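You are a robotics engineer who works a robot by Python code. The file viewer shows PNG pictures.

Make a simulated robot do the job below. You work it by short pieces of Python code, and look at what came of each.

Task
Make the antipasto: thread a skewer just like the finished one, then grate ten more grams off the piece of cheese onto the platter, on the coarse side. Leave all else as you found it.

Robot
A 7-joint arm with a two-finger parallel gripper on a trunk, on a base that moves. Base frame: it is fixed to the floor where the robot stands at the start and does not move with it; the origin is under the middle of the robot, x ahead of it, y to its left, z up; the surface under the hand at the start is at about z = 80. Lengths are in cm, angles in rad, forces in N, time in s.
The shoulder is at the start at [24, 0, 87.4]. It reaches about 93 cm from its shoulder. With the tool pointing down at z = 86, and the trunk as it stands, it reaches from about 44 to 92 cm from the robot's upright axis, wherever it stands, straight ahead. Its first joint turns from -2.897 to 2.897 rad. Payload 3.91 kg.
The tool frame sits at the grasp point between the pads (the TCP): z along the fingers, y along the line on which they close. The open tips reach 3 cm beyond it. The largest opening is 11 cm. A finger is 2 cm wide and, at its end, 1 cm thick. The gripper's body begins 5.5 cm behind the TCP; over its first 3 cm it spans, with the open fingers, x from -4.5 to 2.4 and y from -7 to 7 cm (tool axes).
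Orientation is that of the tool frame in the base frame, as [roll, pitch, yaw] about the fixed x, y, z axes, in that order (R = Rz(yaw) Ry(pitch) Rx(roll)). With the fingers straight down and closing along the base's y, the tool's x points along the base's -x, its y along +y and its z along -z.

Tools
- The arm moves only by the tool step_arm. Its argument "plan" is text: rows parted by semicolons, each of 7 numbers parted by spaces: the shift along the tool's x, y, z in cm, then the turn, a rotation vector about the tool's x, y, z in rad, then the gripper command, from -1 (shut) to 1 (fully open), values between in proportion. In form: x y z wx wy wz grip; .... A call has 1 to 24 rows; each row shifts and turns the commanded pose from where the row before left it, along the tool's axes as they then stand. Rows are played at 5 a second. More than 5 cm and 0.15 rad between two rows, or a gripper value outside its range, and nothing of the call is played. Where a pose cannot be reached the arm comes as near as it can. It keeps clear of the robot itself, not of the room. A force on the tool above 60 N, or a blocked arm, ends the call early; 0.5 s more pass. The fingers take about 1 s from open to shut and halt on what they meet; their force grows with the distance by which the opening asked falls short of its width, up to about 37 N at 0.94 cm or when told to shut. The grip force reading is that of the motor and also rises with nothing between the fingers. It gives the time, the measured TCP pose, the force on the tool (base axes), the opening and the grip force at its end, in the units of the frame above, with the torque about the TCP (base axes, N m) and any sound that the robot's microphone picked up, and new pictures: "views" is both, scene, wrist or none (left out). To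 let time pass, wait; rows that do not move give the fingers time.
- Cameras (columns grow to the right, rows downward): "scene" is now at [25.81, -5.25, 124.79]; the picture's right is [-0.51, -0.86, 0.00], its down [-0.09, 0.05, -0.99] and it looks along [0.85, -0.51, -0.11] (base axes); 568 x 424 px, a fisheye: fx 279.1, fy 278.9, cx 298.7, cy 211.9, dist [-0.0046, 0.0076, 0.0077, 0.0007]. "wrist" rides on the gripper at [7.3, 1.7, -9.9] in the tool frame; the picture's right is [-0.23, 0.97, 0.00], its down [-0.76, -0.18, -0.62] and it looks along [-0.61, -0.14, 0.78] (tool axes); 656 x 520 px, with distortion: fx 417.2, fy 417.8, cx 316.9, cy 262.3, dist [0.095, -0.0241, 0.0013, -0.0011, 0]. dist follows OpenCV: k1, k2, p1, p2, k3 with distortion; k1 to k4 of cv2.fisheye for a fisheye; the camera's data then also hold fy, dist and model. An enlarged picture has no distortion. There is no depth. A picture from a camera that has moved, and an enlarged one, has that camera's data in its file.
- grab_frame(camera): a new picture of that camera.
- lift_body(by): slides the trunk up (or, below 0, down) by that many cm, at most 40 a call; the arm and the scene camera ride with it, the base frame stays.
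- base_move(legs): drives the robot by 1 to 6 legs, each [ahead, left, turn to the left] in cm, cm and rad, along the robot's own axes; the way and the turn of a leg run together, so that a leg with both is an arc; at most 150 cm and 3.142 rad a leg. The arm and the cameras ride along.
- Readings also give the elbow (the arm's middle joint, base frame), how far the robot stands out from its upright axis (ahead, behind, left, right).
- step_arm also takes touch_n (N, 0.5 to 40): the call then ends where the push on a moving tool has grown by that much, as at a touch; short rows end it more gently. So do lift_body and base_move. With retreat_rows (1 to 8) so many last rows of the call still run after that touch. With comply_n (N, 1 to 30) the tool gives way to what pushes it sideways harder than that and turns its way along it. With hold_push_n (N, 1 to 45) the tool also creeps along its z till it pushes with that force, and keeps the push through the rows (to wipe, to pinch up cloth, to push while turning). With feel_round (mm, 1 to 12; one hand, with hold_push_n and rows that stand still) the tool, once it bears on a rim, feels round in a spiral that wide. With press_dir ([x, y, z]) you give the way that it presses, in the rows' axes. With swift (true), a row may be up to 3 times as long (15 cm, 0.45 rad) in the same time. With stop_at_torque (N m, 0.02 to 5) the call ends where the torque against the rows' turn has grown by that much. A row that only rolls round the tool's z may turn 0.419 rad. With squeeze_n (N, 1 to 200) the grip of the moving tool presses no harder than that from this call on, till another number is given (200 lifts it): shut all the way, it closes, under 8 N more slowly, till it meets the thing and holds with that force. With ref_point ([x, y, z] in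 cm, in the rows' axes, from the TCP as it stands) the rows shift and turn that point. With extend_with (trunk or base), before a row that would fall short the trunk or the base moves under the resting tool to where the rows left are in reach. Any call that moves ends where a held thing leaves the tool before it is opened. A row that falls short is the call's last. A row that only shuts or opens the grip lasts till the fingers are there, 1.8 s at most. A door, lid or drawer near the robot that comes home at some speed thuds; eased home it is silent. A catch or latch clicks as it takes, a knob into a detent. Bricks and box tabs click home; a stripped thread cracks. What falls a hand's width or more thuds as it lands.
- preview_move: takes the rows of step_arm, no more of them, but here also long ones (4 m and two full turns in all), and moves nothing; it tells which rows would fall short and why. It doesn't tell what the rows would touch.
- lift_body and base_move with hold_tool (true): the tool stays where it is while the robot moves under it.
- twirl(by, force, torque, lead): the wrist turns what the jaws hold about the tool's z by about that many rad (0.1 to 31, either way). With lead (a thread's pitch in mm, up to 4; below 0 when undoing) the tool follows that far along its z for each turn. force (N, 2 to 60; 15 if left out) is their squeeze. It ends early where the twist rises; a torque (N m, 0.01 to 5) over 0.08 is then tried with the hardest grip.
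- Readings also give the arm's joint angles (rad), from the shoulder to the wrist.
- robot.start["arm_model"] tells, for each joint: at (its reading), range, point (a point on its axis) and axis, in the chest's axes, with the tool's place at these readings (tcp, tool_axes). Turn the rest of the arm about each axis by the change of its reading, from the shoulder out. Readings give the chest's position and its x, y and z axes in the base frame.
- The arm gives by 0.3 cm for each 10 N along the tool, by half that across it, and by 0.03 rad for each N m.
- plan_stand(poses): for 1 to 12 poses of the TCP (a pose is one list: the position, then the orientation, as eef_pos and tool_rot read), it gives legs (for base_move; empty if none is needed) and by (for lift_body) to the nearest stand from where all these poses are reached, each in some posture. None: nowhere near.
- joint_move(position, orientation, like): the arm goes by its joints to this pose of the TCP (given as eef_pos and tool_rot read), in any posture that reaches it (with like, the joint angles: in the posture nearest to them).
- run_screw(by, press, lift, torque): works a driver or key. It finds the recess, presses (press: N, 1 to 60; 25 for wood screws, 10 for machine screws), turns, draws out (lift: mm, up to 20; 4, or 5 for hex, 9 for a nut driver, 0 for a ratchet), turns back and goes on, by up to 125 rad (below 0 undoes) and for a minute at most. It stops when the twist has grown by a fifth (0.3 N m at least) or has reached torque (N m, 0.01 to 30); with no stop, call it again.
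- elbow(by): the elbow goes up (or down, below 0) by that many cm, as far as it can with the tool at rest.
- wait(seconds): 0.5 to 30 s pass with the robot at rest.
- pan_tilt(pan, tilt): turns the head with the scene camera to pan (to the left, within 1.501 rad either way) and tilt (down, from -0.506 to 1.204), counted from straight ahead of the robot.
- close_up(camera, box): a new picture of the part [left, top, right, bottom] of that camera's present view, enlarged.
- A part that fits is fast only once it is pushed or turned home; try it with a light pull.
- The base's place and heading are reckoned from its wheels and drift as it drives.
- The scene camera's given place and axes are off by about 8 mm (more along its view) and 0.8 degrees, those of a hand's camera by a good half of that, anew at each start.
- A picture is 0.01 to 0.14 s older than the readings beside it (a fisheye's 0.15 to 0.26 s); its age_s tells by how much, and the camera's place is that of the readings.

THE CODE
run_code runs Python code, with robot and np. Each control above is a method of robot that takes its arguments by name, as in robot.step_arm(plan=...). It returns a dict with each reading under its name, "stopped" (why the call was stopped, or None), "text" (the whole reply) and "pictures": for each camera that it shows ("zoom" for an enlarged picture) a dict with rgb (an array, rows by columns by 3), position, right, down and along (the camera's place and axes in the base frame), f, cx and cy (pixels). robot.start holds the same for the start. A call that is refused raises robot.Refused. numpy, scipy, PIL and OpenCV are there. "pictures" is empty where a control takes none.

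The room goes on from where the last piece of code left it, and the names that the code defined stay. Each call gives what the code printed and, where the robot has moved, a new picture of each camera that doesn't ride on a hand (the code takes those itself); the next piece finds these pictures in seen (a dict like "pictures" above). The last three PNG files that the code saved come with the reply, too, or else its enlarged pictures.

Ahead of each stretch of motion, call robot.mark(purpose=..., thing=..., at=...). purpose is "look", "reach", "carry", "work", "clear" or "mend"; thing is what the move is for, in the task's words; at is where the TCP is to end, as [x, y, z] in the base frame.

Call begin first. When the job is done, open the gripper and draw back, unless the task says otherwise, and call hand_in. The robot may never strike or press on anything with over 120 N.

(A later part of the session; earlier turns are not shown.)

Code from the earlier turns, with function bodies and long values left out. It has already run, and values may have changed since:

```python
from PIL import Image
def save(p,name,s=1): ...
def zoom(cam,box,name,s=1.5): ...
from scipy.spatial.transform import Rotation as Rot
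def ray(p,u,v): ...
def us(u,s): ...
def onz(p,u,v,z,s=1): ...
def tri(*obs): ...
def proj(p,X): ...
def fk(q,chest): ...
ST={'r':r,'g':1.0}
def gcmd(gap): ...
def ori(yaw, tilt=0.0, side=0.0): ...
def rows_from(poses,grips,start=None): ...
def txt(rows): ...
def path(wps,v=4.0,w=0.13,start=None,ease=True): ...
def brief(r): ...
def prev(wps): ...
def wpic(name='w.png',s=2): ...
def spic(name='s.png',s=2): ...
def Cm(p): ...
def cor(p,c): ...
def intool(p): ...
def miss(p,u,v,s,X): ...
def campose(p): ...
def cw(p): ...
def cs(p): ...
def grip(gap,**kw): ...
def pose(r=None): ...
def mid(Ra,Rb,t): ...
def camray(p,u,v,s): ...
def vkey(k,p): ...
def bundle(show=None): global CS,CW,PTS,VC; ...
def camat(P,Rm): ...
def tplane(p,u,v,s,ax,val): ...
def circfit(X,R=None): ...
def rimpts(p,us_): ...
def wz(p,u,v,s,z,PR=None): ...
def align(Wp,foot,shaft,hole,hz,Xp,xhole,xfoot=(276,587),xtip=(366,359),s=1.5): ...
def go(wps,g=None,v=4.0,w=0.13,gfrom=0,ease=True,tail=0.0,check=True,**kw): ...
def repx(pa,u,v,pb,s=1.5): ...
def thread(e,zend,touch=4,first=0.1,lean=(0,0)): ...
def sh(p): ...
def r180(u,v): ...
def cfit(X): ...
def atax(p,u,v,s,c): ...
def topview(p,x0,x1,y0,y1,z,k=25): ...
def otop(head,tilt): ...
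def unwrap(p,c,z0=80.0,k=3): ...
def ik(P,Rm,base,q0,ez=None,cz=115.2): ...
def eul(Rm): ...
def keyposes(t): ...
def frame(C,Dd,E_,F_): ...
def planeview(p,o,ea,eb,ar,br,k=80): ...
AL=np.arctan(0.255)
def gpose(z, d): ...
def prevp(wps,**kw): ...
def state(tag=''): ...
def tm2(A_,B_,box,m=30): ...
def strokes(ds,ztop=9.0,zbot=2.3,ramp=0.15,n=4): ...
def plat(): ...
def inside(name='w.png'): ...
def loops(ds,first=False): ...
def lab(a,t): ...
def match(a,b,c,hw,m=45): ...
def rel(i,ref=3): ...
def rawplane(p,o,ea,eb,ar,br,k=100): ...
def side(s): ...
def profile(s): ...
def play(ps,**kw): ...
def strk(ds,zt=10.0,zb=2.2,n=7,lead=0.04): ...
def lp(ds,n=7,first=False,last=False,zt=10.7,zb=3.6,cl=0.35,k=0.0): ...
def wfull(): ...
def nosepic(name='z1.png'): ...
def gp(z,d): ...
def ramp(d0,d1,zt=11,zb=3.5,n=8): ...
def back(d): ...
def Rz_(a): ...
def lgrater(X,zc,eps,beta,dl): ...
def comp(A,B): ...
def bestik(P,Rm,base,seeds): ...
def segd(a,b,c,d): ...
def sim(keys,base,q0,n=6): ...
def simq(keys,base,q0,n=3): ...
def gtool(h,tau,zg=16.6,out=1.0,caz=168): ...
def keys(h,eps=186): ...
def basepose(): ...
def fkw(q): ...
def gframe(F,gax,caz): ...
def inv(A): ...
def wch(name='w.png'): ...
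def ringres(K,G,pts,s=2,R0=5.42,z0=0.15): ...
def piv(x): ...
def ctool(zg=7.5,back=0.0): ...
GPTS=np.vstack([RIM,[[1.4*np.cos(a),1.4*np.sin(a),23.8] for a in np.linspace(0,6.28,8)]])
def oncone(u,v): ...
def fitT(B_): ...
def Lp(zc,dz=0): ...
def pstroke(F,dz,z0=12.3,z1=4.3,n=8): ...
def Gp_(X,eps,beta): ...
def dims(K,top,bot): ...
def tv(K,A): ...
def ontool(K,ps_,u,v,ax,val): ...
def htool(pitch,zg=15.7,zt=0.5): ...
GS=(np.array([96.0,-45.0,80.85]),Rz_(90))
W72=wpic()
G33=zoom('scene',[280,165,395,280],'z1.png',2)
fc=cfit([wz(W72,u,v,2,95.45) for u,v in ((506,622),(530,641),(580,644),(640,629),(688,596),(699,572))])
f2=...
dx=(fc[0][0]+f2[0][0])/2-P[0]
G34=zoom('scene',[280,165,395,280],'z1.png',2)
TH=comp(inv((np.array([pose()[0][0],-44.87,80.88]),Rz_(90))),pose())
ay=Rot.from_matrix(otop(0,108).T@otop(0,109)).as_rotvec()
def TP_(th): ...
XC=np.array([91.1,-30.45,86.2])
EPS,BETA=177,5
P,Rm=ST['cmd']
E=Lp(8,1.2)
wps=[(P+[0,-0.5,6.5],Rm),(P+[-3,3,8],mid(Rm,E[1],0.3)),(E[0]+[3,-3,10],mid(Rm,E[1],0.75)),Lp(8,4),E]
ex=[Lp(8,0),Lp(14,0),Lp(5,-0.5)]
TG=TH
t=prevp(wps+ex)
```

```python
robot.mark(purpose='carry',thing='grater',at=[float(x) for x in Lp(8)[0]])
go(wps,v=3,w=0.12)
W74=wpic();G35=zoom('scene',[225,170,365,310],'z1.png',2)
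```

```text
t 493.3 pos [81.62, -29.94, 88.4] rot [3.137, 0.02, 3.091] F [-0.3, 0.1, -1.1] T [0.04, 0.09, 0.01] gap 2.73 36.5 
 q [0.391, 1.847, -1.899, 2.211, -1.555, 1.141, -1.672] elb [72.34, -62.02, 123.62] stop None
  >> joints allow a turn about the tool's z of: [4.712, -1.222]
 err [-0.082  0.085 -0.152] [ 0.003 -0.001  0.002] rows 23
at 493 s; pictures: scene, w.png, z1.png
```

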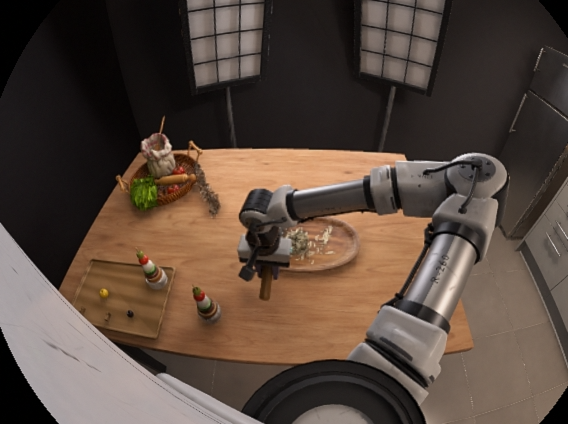

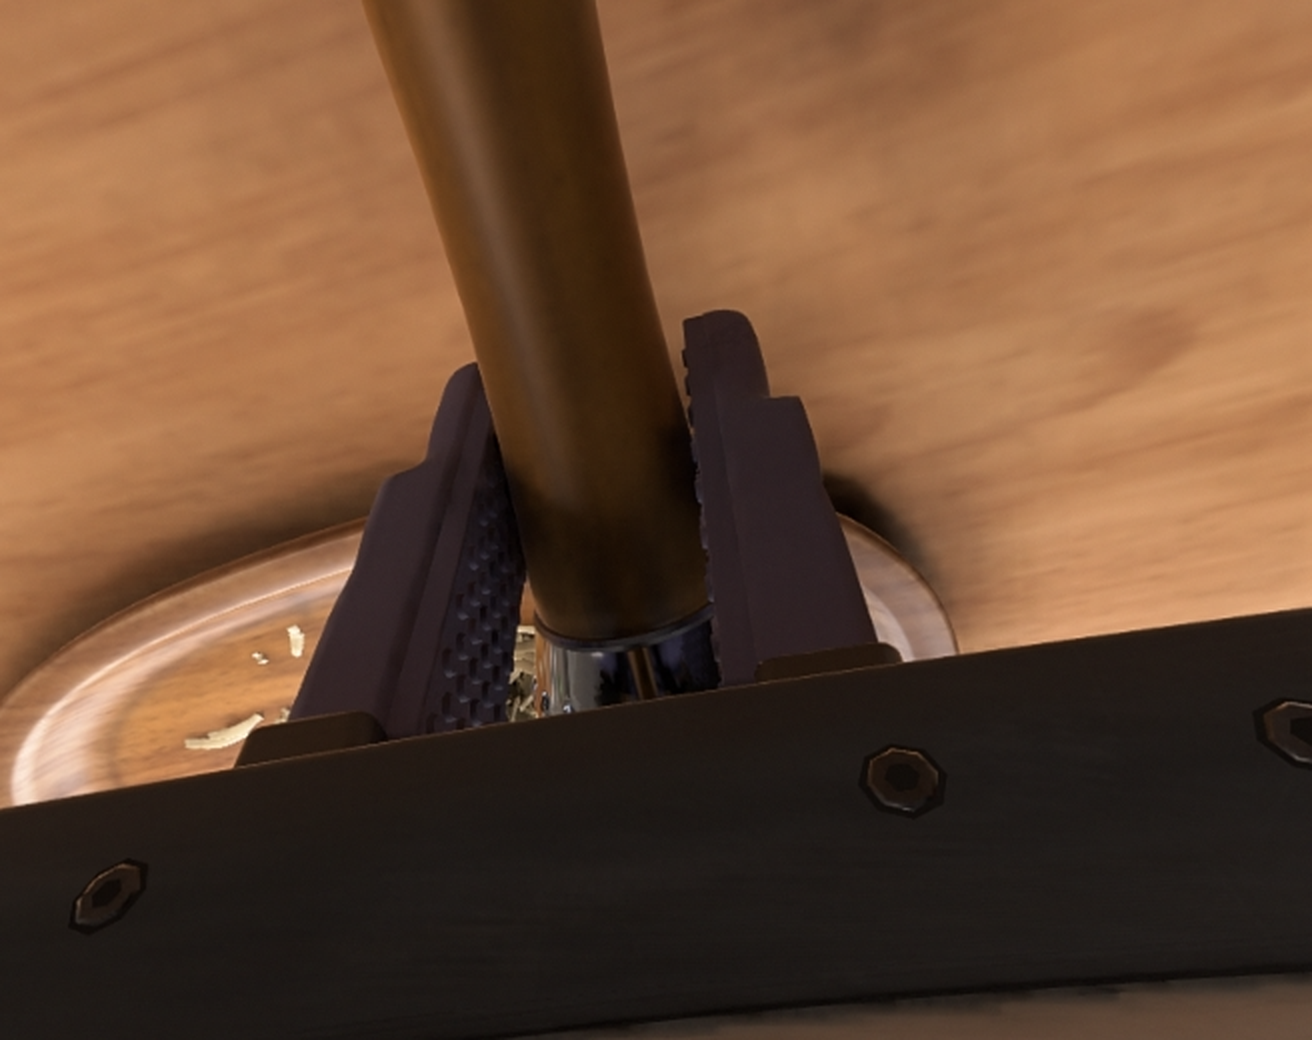

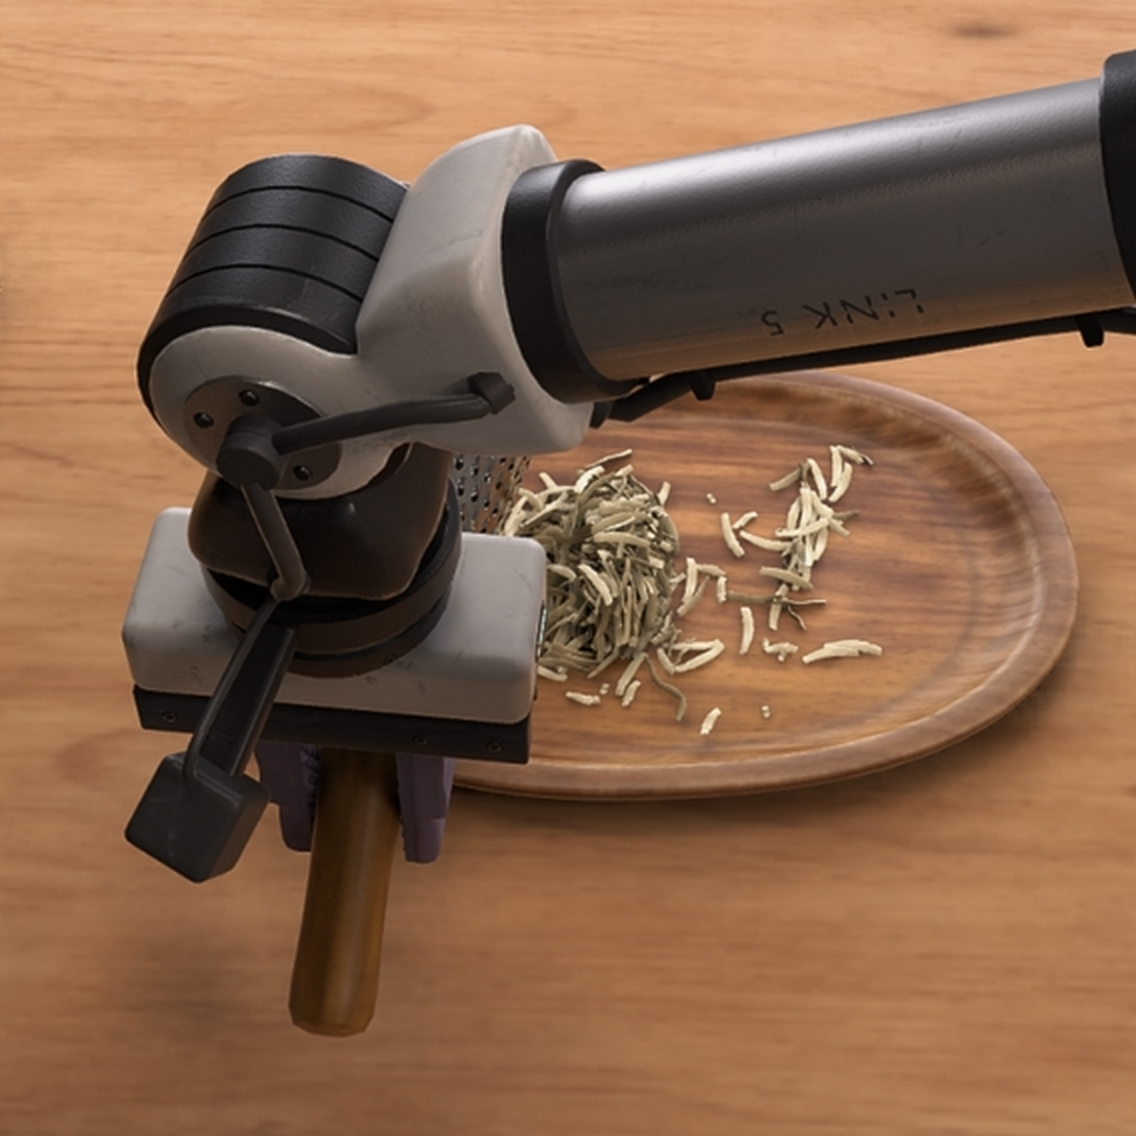

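```python
robot.mark(purpose='work',thing='grate the cheese on the coarse side',at=[float(x) for x in Lp(5.5)[0]])
def Lq(zc,dz,th): return comp(lgrater(XC+[0,0,dz],zc,EPS,BETA,0),TP_(th))
play([Lq(8,0.8,1),Lq(8,0.4,2),Lq(8,0.1,4)]+[Lq(8,0,th) for th in (6,8,10,12,14,16,17.5,19,20,20,20,20)],touch_n=12)
def theta():
    return np.degrees(Rot.from_matrix(Lq(8,0,0)[1].T@pose()[1]).as_rotvec()[1])
print(theta(),pose()[0]-Lq(8,0,theta())[0])
W75=wpic();G36=zoom('scene',[225,170,365,310],'z1.png',2)
```

```text
t 496.4 pos [81.99, -29.98, 87.76] rot [3.14, -0.322, 3.094] F [0.6, 0.0, 2.5] T [-0.01, -0.3, 0.0] gap 2.74 37.3 
 q [0.346, 1.735, -1.892, 1.967, -1.22, 1.318, -1.953] elb [74.0, -61.0, 119.71] stop None
  >> mean force: [0.48, 0.01, 2.18]
  >> joints allow a turn about the tool's z of: [5.236, -1.047]
19.520218309390014 [-0.043  0.041  0.184]
at 496 s; pictures: scene, w.png, z1.png
```

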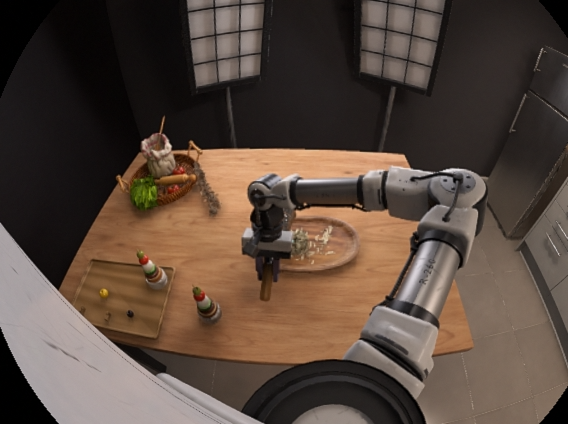

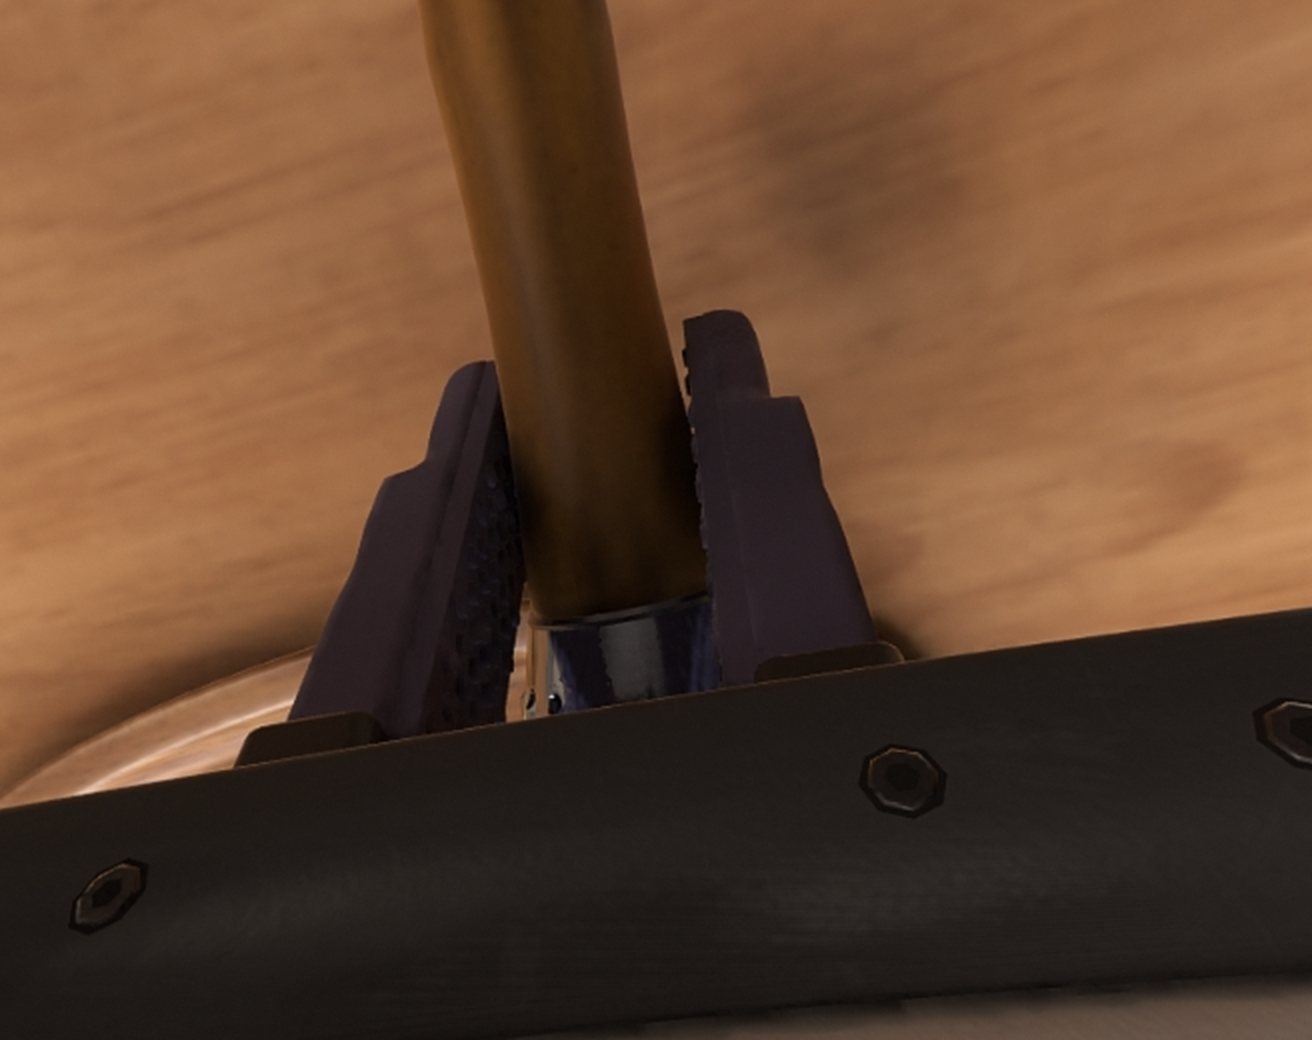

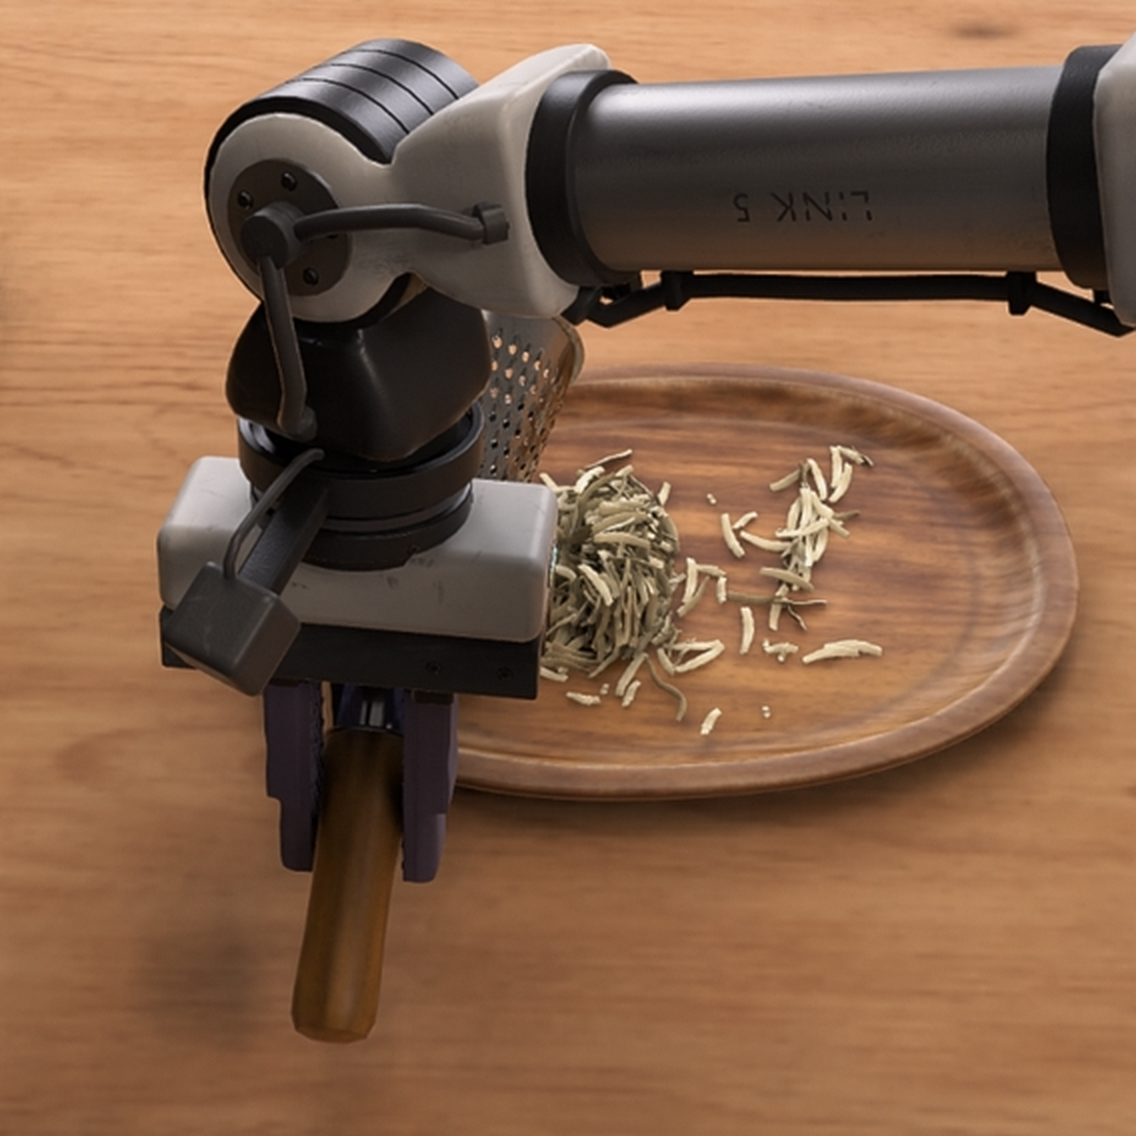

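```python
play([Lq(8,-0.1,20.5),Lq(8,-0.2,21),Lq(8,-0.3,21.5)]+[Lq(8,-0.3,21.5)]*3)
print(theta(),pose()[0]-Lq(8,0,theta())[0]);W76=wpic()
```

```text
t 497.7 pos [82.0, -29.97, 87.73] rot [3.134, -0.325, 3.095] F [-1.4, -0.3, 9.4] T [-0.05, -0.85, -0.04] gap 2.74 36.7 
 q [0.347, 1.731, -1.89, 1.963, -1.216, 1.318, -1.96] elb [73.86, -61.06, 119.44] stop None
  >> mean force: [-1.77, -0.6, 9.46]
  >> joints allow a turn about the tool's z of: [5.236, -1.047]
19.68543815066018 [-0.024  0.015  0.152]
at 498 s; pictures: scene, w.png
```

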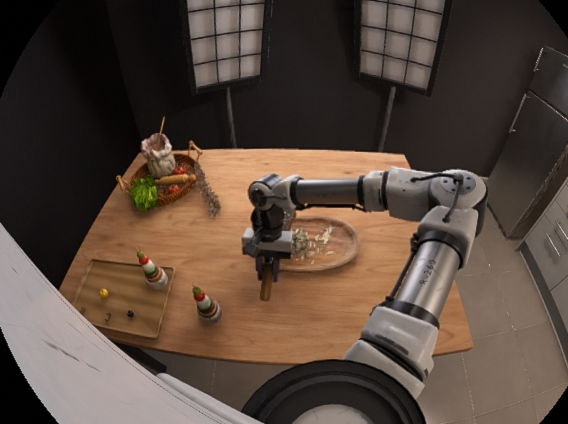

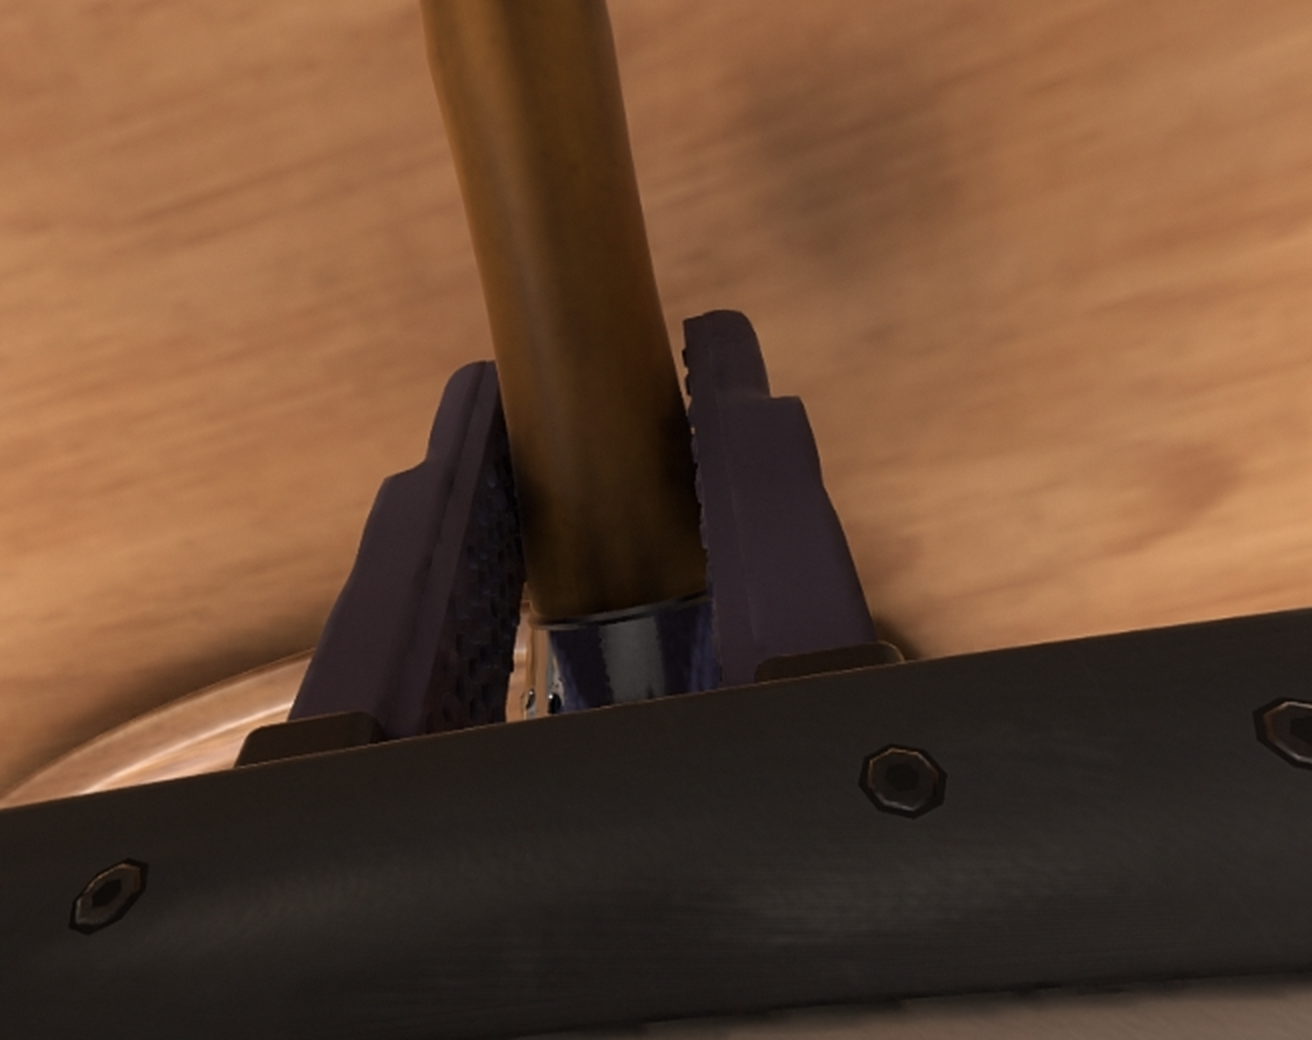

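```python
WEAR=0.0;TH0=19.4;DZ0=0.17
def Ls(zc,N,lift=0): return Lq(zc,DZ0-WEAR-0.04*N+lift,TH0+np.degrees(0.04*N*(19.1-zc)/100))
def cut(N,z0=13.8,z1=5.6,n=6): return [Ls(z0,0.6*N)]+[Ls(z,N) for z in np.linspace(z0-0.7,z1,n)]
def ret(z0=13.8,z1=5.6): return [Ls(z1,0,0.5),Ls((z0+z1)/2-1,0,1.0),Ls(z0-0.8,0,0.8),Ls(z0+0.1,0,0.2)]
play([Ls(7,10),Ls(5.6,10)]+ret()+cut(10)+[Ls(5.6,10)]*3)
print(theta(),pose()[0]-Lq(5.6,0,theta())[0]);W77=wpic();G37=zoom('scene',[225,170,365,310],'z1.png',2)
```

```text
t 501.0 pos [79.86, -29.63, 87.7] rot [3.135, -0.326, 3.09] F [4.2, -1.1, 10.2] T [-0.13, -1.25, -0.06] gap 2.74 36.9 
 q [0.361, 1.738, -1.895, 2.033, -1.23, 1.295, -1.906] elb [73.35, -61.4, 119.93] stop None
  >> mean force: [3.32, -0.06, 9.66]
  >> joints allow a turn about the tool's z of: [5.236, -1.047]
19.748003552591282 [0.311 0.149 0.305]
at 501 s; pictures: scene, w.png, z1.png
```

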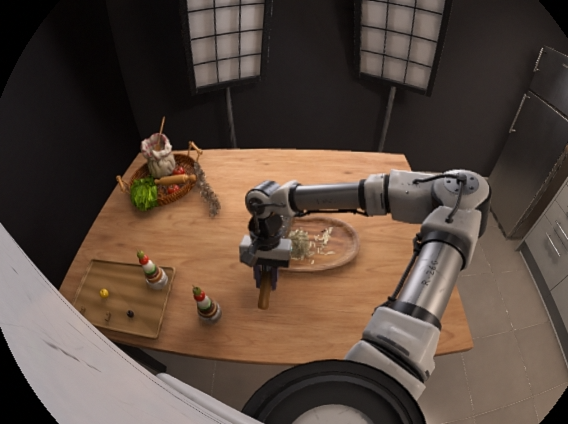

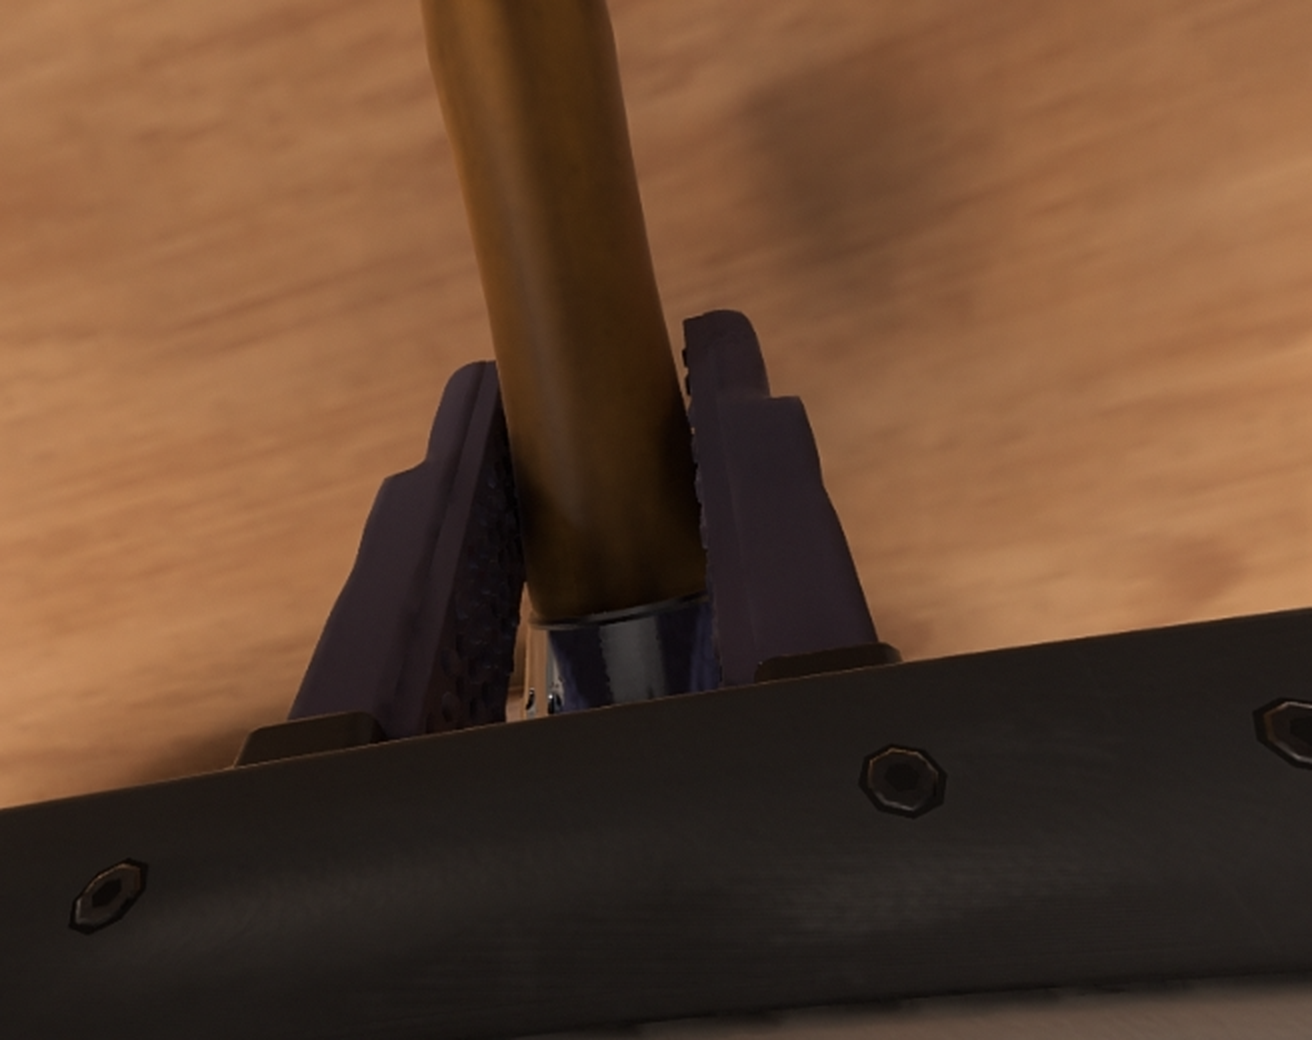

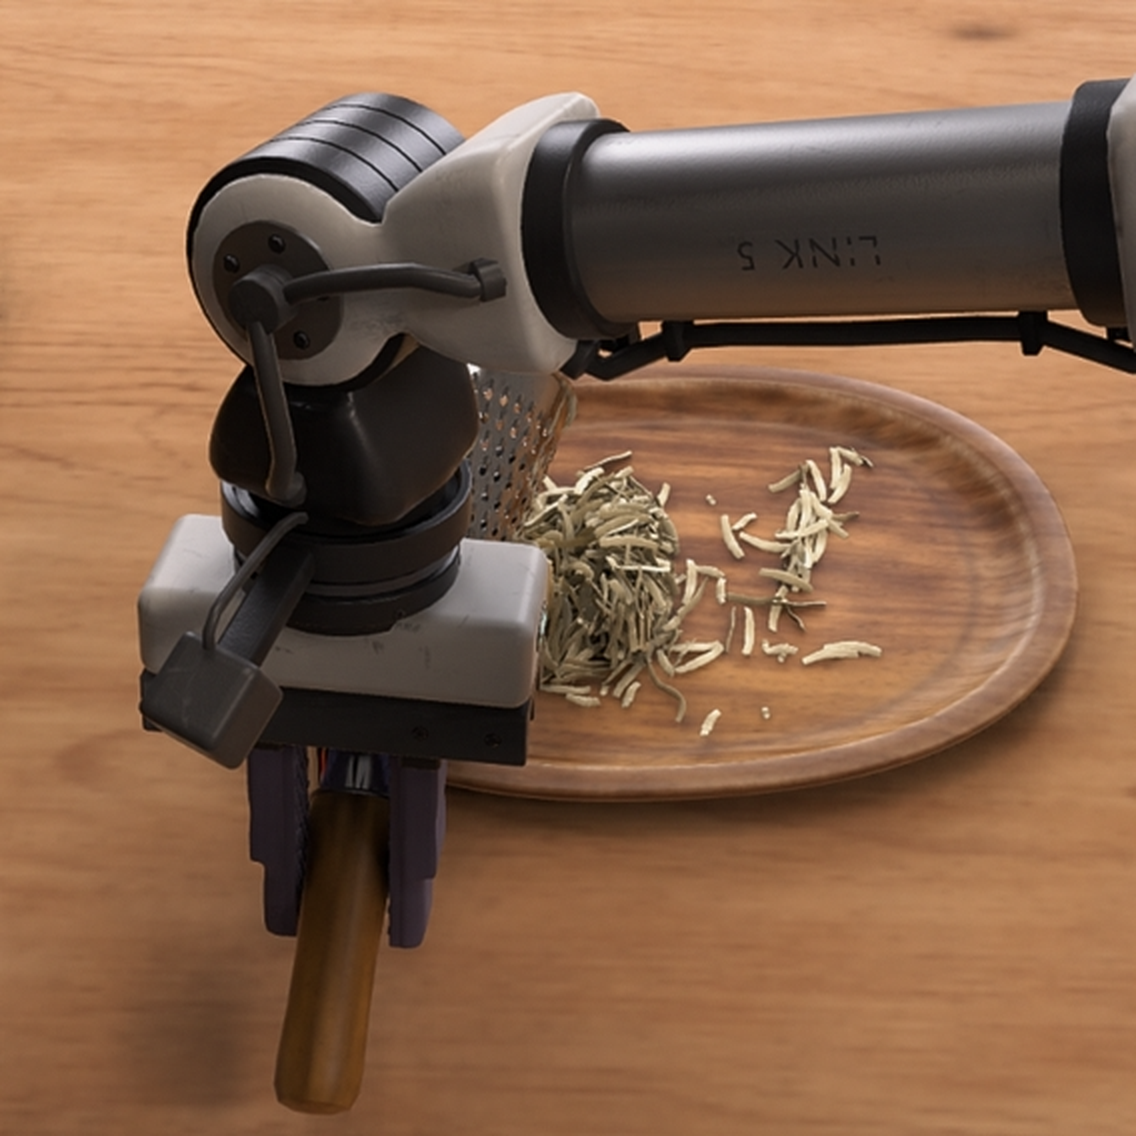

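```python
def lookpose():
    E=Ls(14,0,3.5);return (E[0]+[4.5,4,0],E[1])
robot.mark(purpose='look',thing='piece of cheese',at=[float(x) for x in lookpose()[0]])
play([Ls(5.6,0,0.5)]+path([Ls(8,0,3),lookpose()],start=Ls(5.6,0,0.5),v=3.5))
G38=zoom('scene',[225,170,365,310],'z1.png',2);K12=zoom('scene',[258,225,298,265],'z2.png',2);W78=wpic()
```

```text
t 502.9 pos [92.26, -26.43, 91.79] rot [-3.141, -0.321, 3.091] F [0.1, -0.6, -1.4] T [0.03, 0.14, 0.0] gap 2.74 37.0 
 q [0.148, 1.721, -1.82, 1.564, -1.133, 1.485, -2.115] elb [77.33, -54.81, 119.58] stop None
  >> joints allow a turn about the tool's z of: [5.411, -0.873]
at 503 s; pictures: scene, z1.png, z2.png, w.png
```

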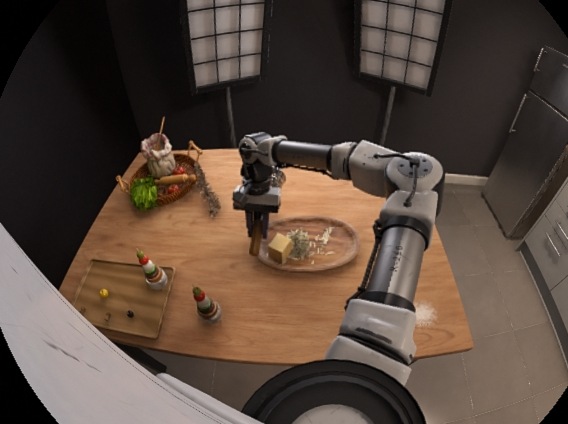

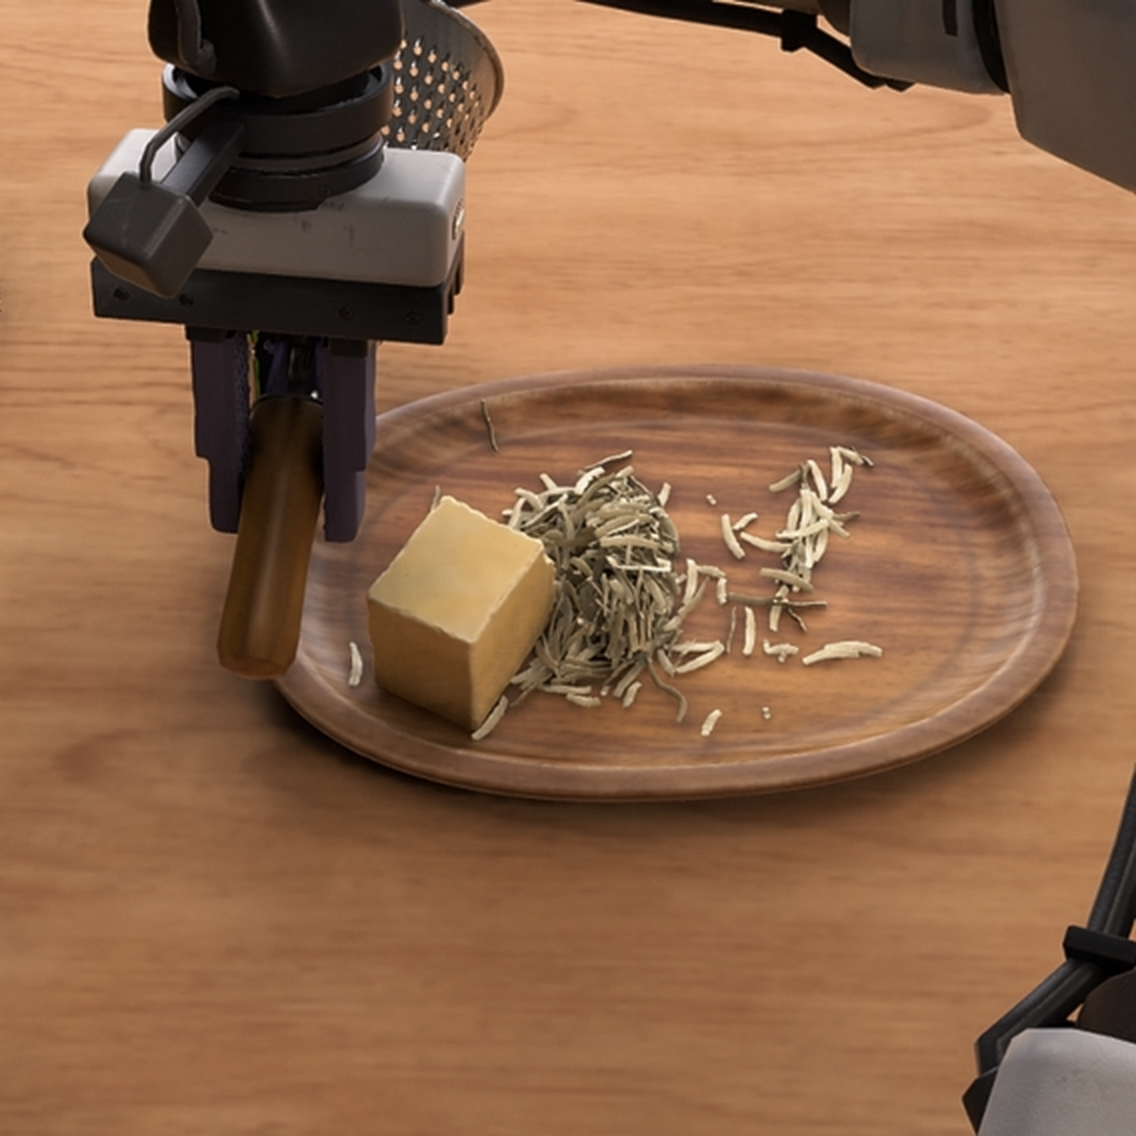

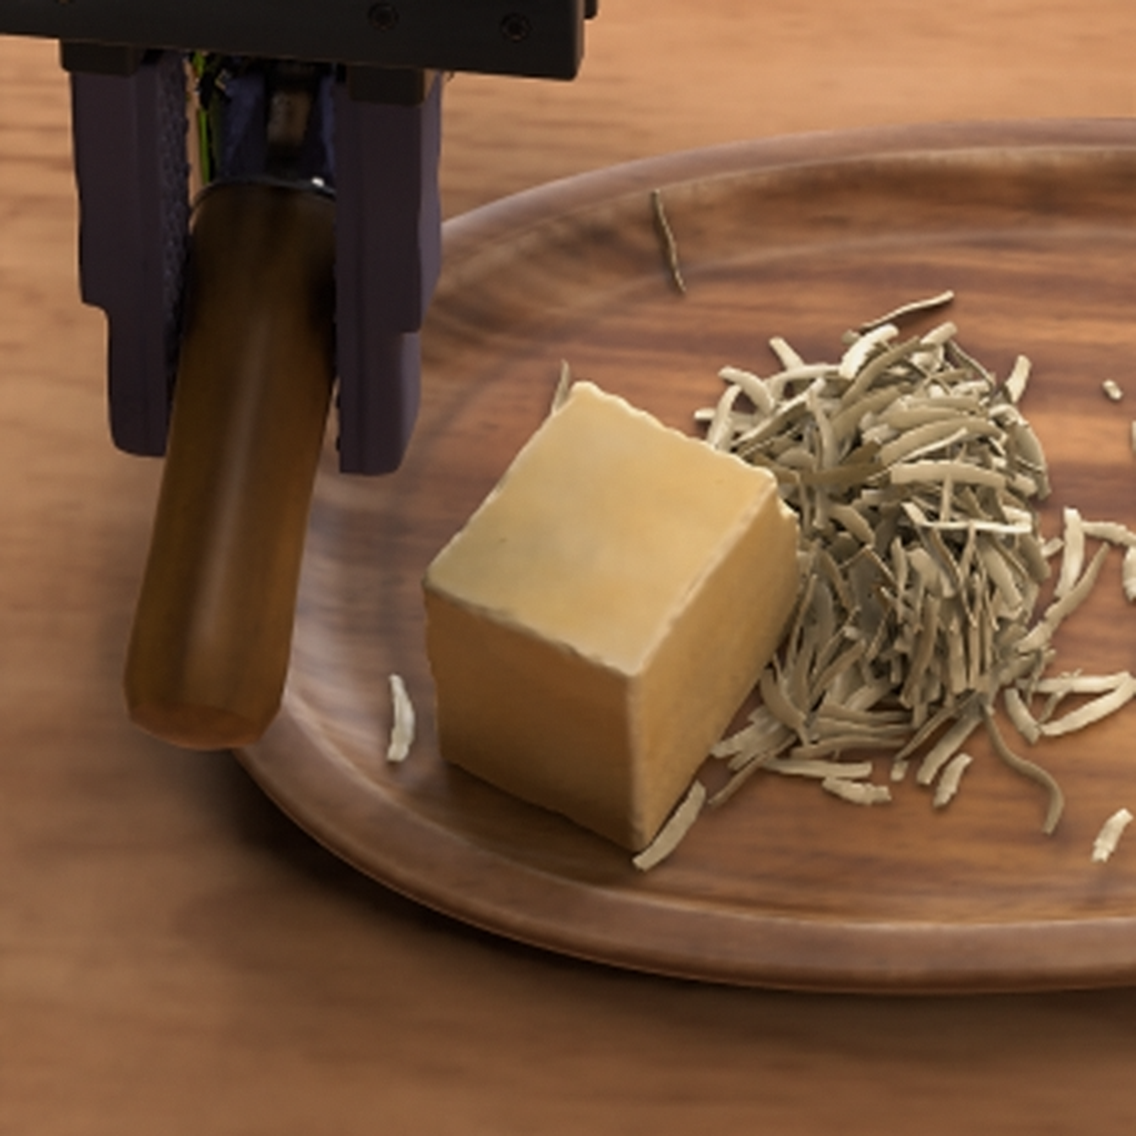

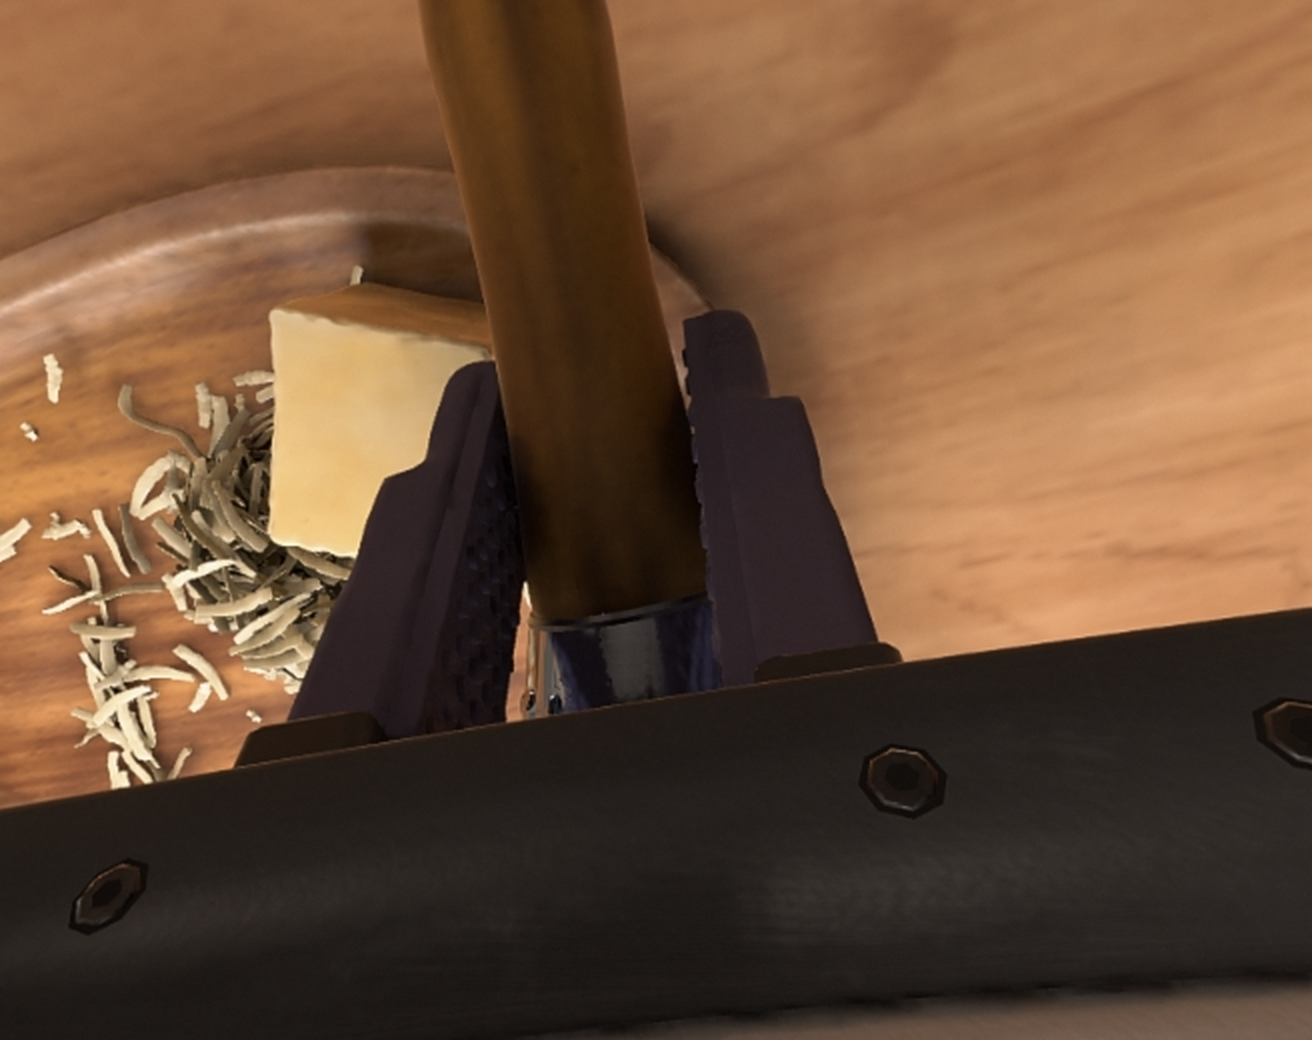

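```python
A12=dims(K12,((424,580),(636,674),(775,474),(577,382)),((442,756),(641,851)))
XC=(A12[0]+A12[1])/2;e_=(A12[0]+A12[1]-A12[2]-A12[3]);print(XC,np.degrees(np.arctan2(e_[1],e_[0])))
EPS=158;g_=comp(Ls(5.6,0),inv(TP_(19.4)));print('handle end',g_[0]+g_[1]@[0,0,23.8])
def run(n,N,first=False):
    ps=[]
    for i in range(n):
        ps+=([] if (first and i==0) else ret())+cut(N)
        if len(ps)>13 or i==n-1:
            st=ST['cmd'];r=robot.step_arm(plan=txt(rows_from(ps,[-1]*len(ps),st)),views='none');ST['r']=r
            if r['stopped']: ST['cmd']=None;brief(r);return
            ST['cmd']=ps[-1];ps=[];g=comp(pose(),inv(TP_(TH0)));X=g[0]+g[1]@[5.3-0.255*5.6,0,5.6]
            print(r['t'],'F',r['contact_force'],'T',r['torque'],'gap',r['finger_gap'],'contact',(X-XC).round(2),[l for l in r['text'].split('\n') if 'sound' in l])
robot.mark(purpose='work',thing='grate the cheese on the coarse side',at=[float(x) for x in Ls(5.6,0)[0]])
go([Ls(14,0,2),Ls(13.9,0,0.3)],v=3,w=0.1)
run(4,10,first=True)
W79=wpic();G39=zoom('scene',[205,180,365,340],'z1.png',2)
```

```text
[[90.43, -28.97], [88.66, -32.81], [93.13, -34.9], [95.03, -31.18]] [[90.47, -28.96], [88.64, -32.77]] len 5.11 4.93
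[ 89.544 -30.89   86.2  ] 154.62545362334595
handle end [ 72.431 -23.976  84.007]
t 504.3 pos [86.72, -29.7, 88.61] rot [3.139, -0.324, 2.757] F [-0.2, -0.5, -1.8] T [0.02, 0.09, 0.02] gap 2.74 36.8 
 q [0.344, 1.735, -1.88, 1.834, -1.15, 1.274, -1.765] elb [73.97, -61.03, 119.54] stop None
  >> joints allow a turn about the tool's z of: [5.061, -1.222]
 err [0.031 0.062 0.021] [ 0.003  0.003 -0.002] rows 5
508.4 F [2.5, -0.9, 9.6] T [-0.42, -1.23, 0.03] gap 2.74 contact [ 0.15 -0.12  0.07] []
513.5 F [3.6, -1.6, 9.9] T [-0.43, -1.2, 0.1] gap 2.74 contact [ 0.11  0.2  -0.06] []
at 514 s; pictures: scene, w.png, z1.png
```

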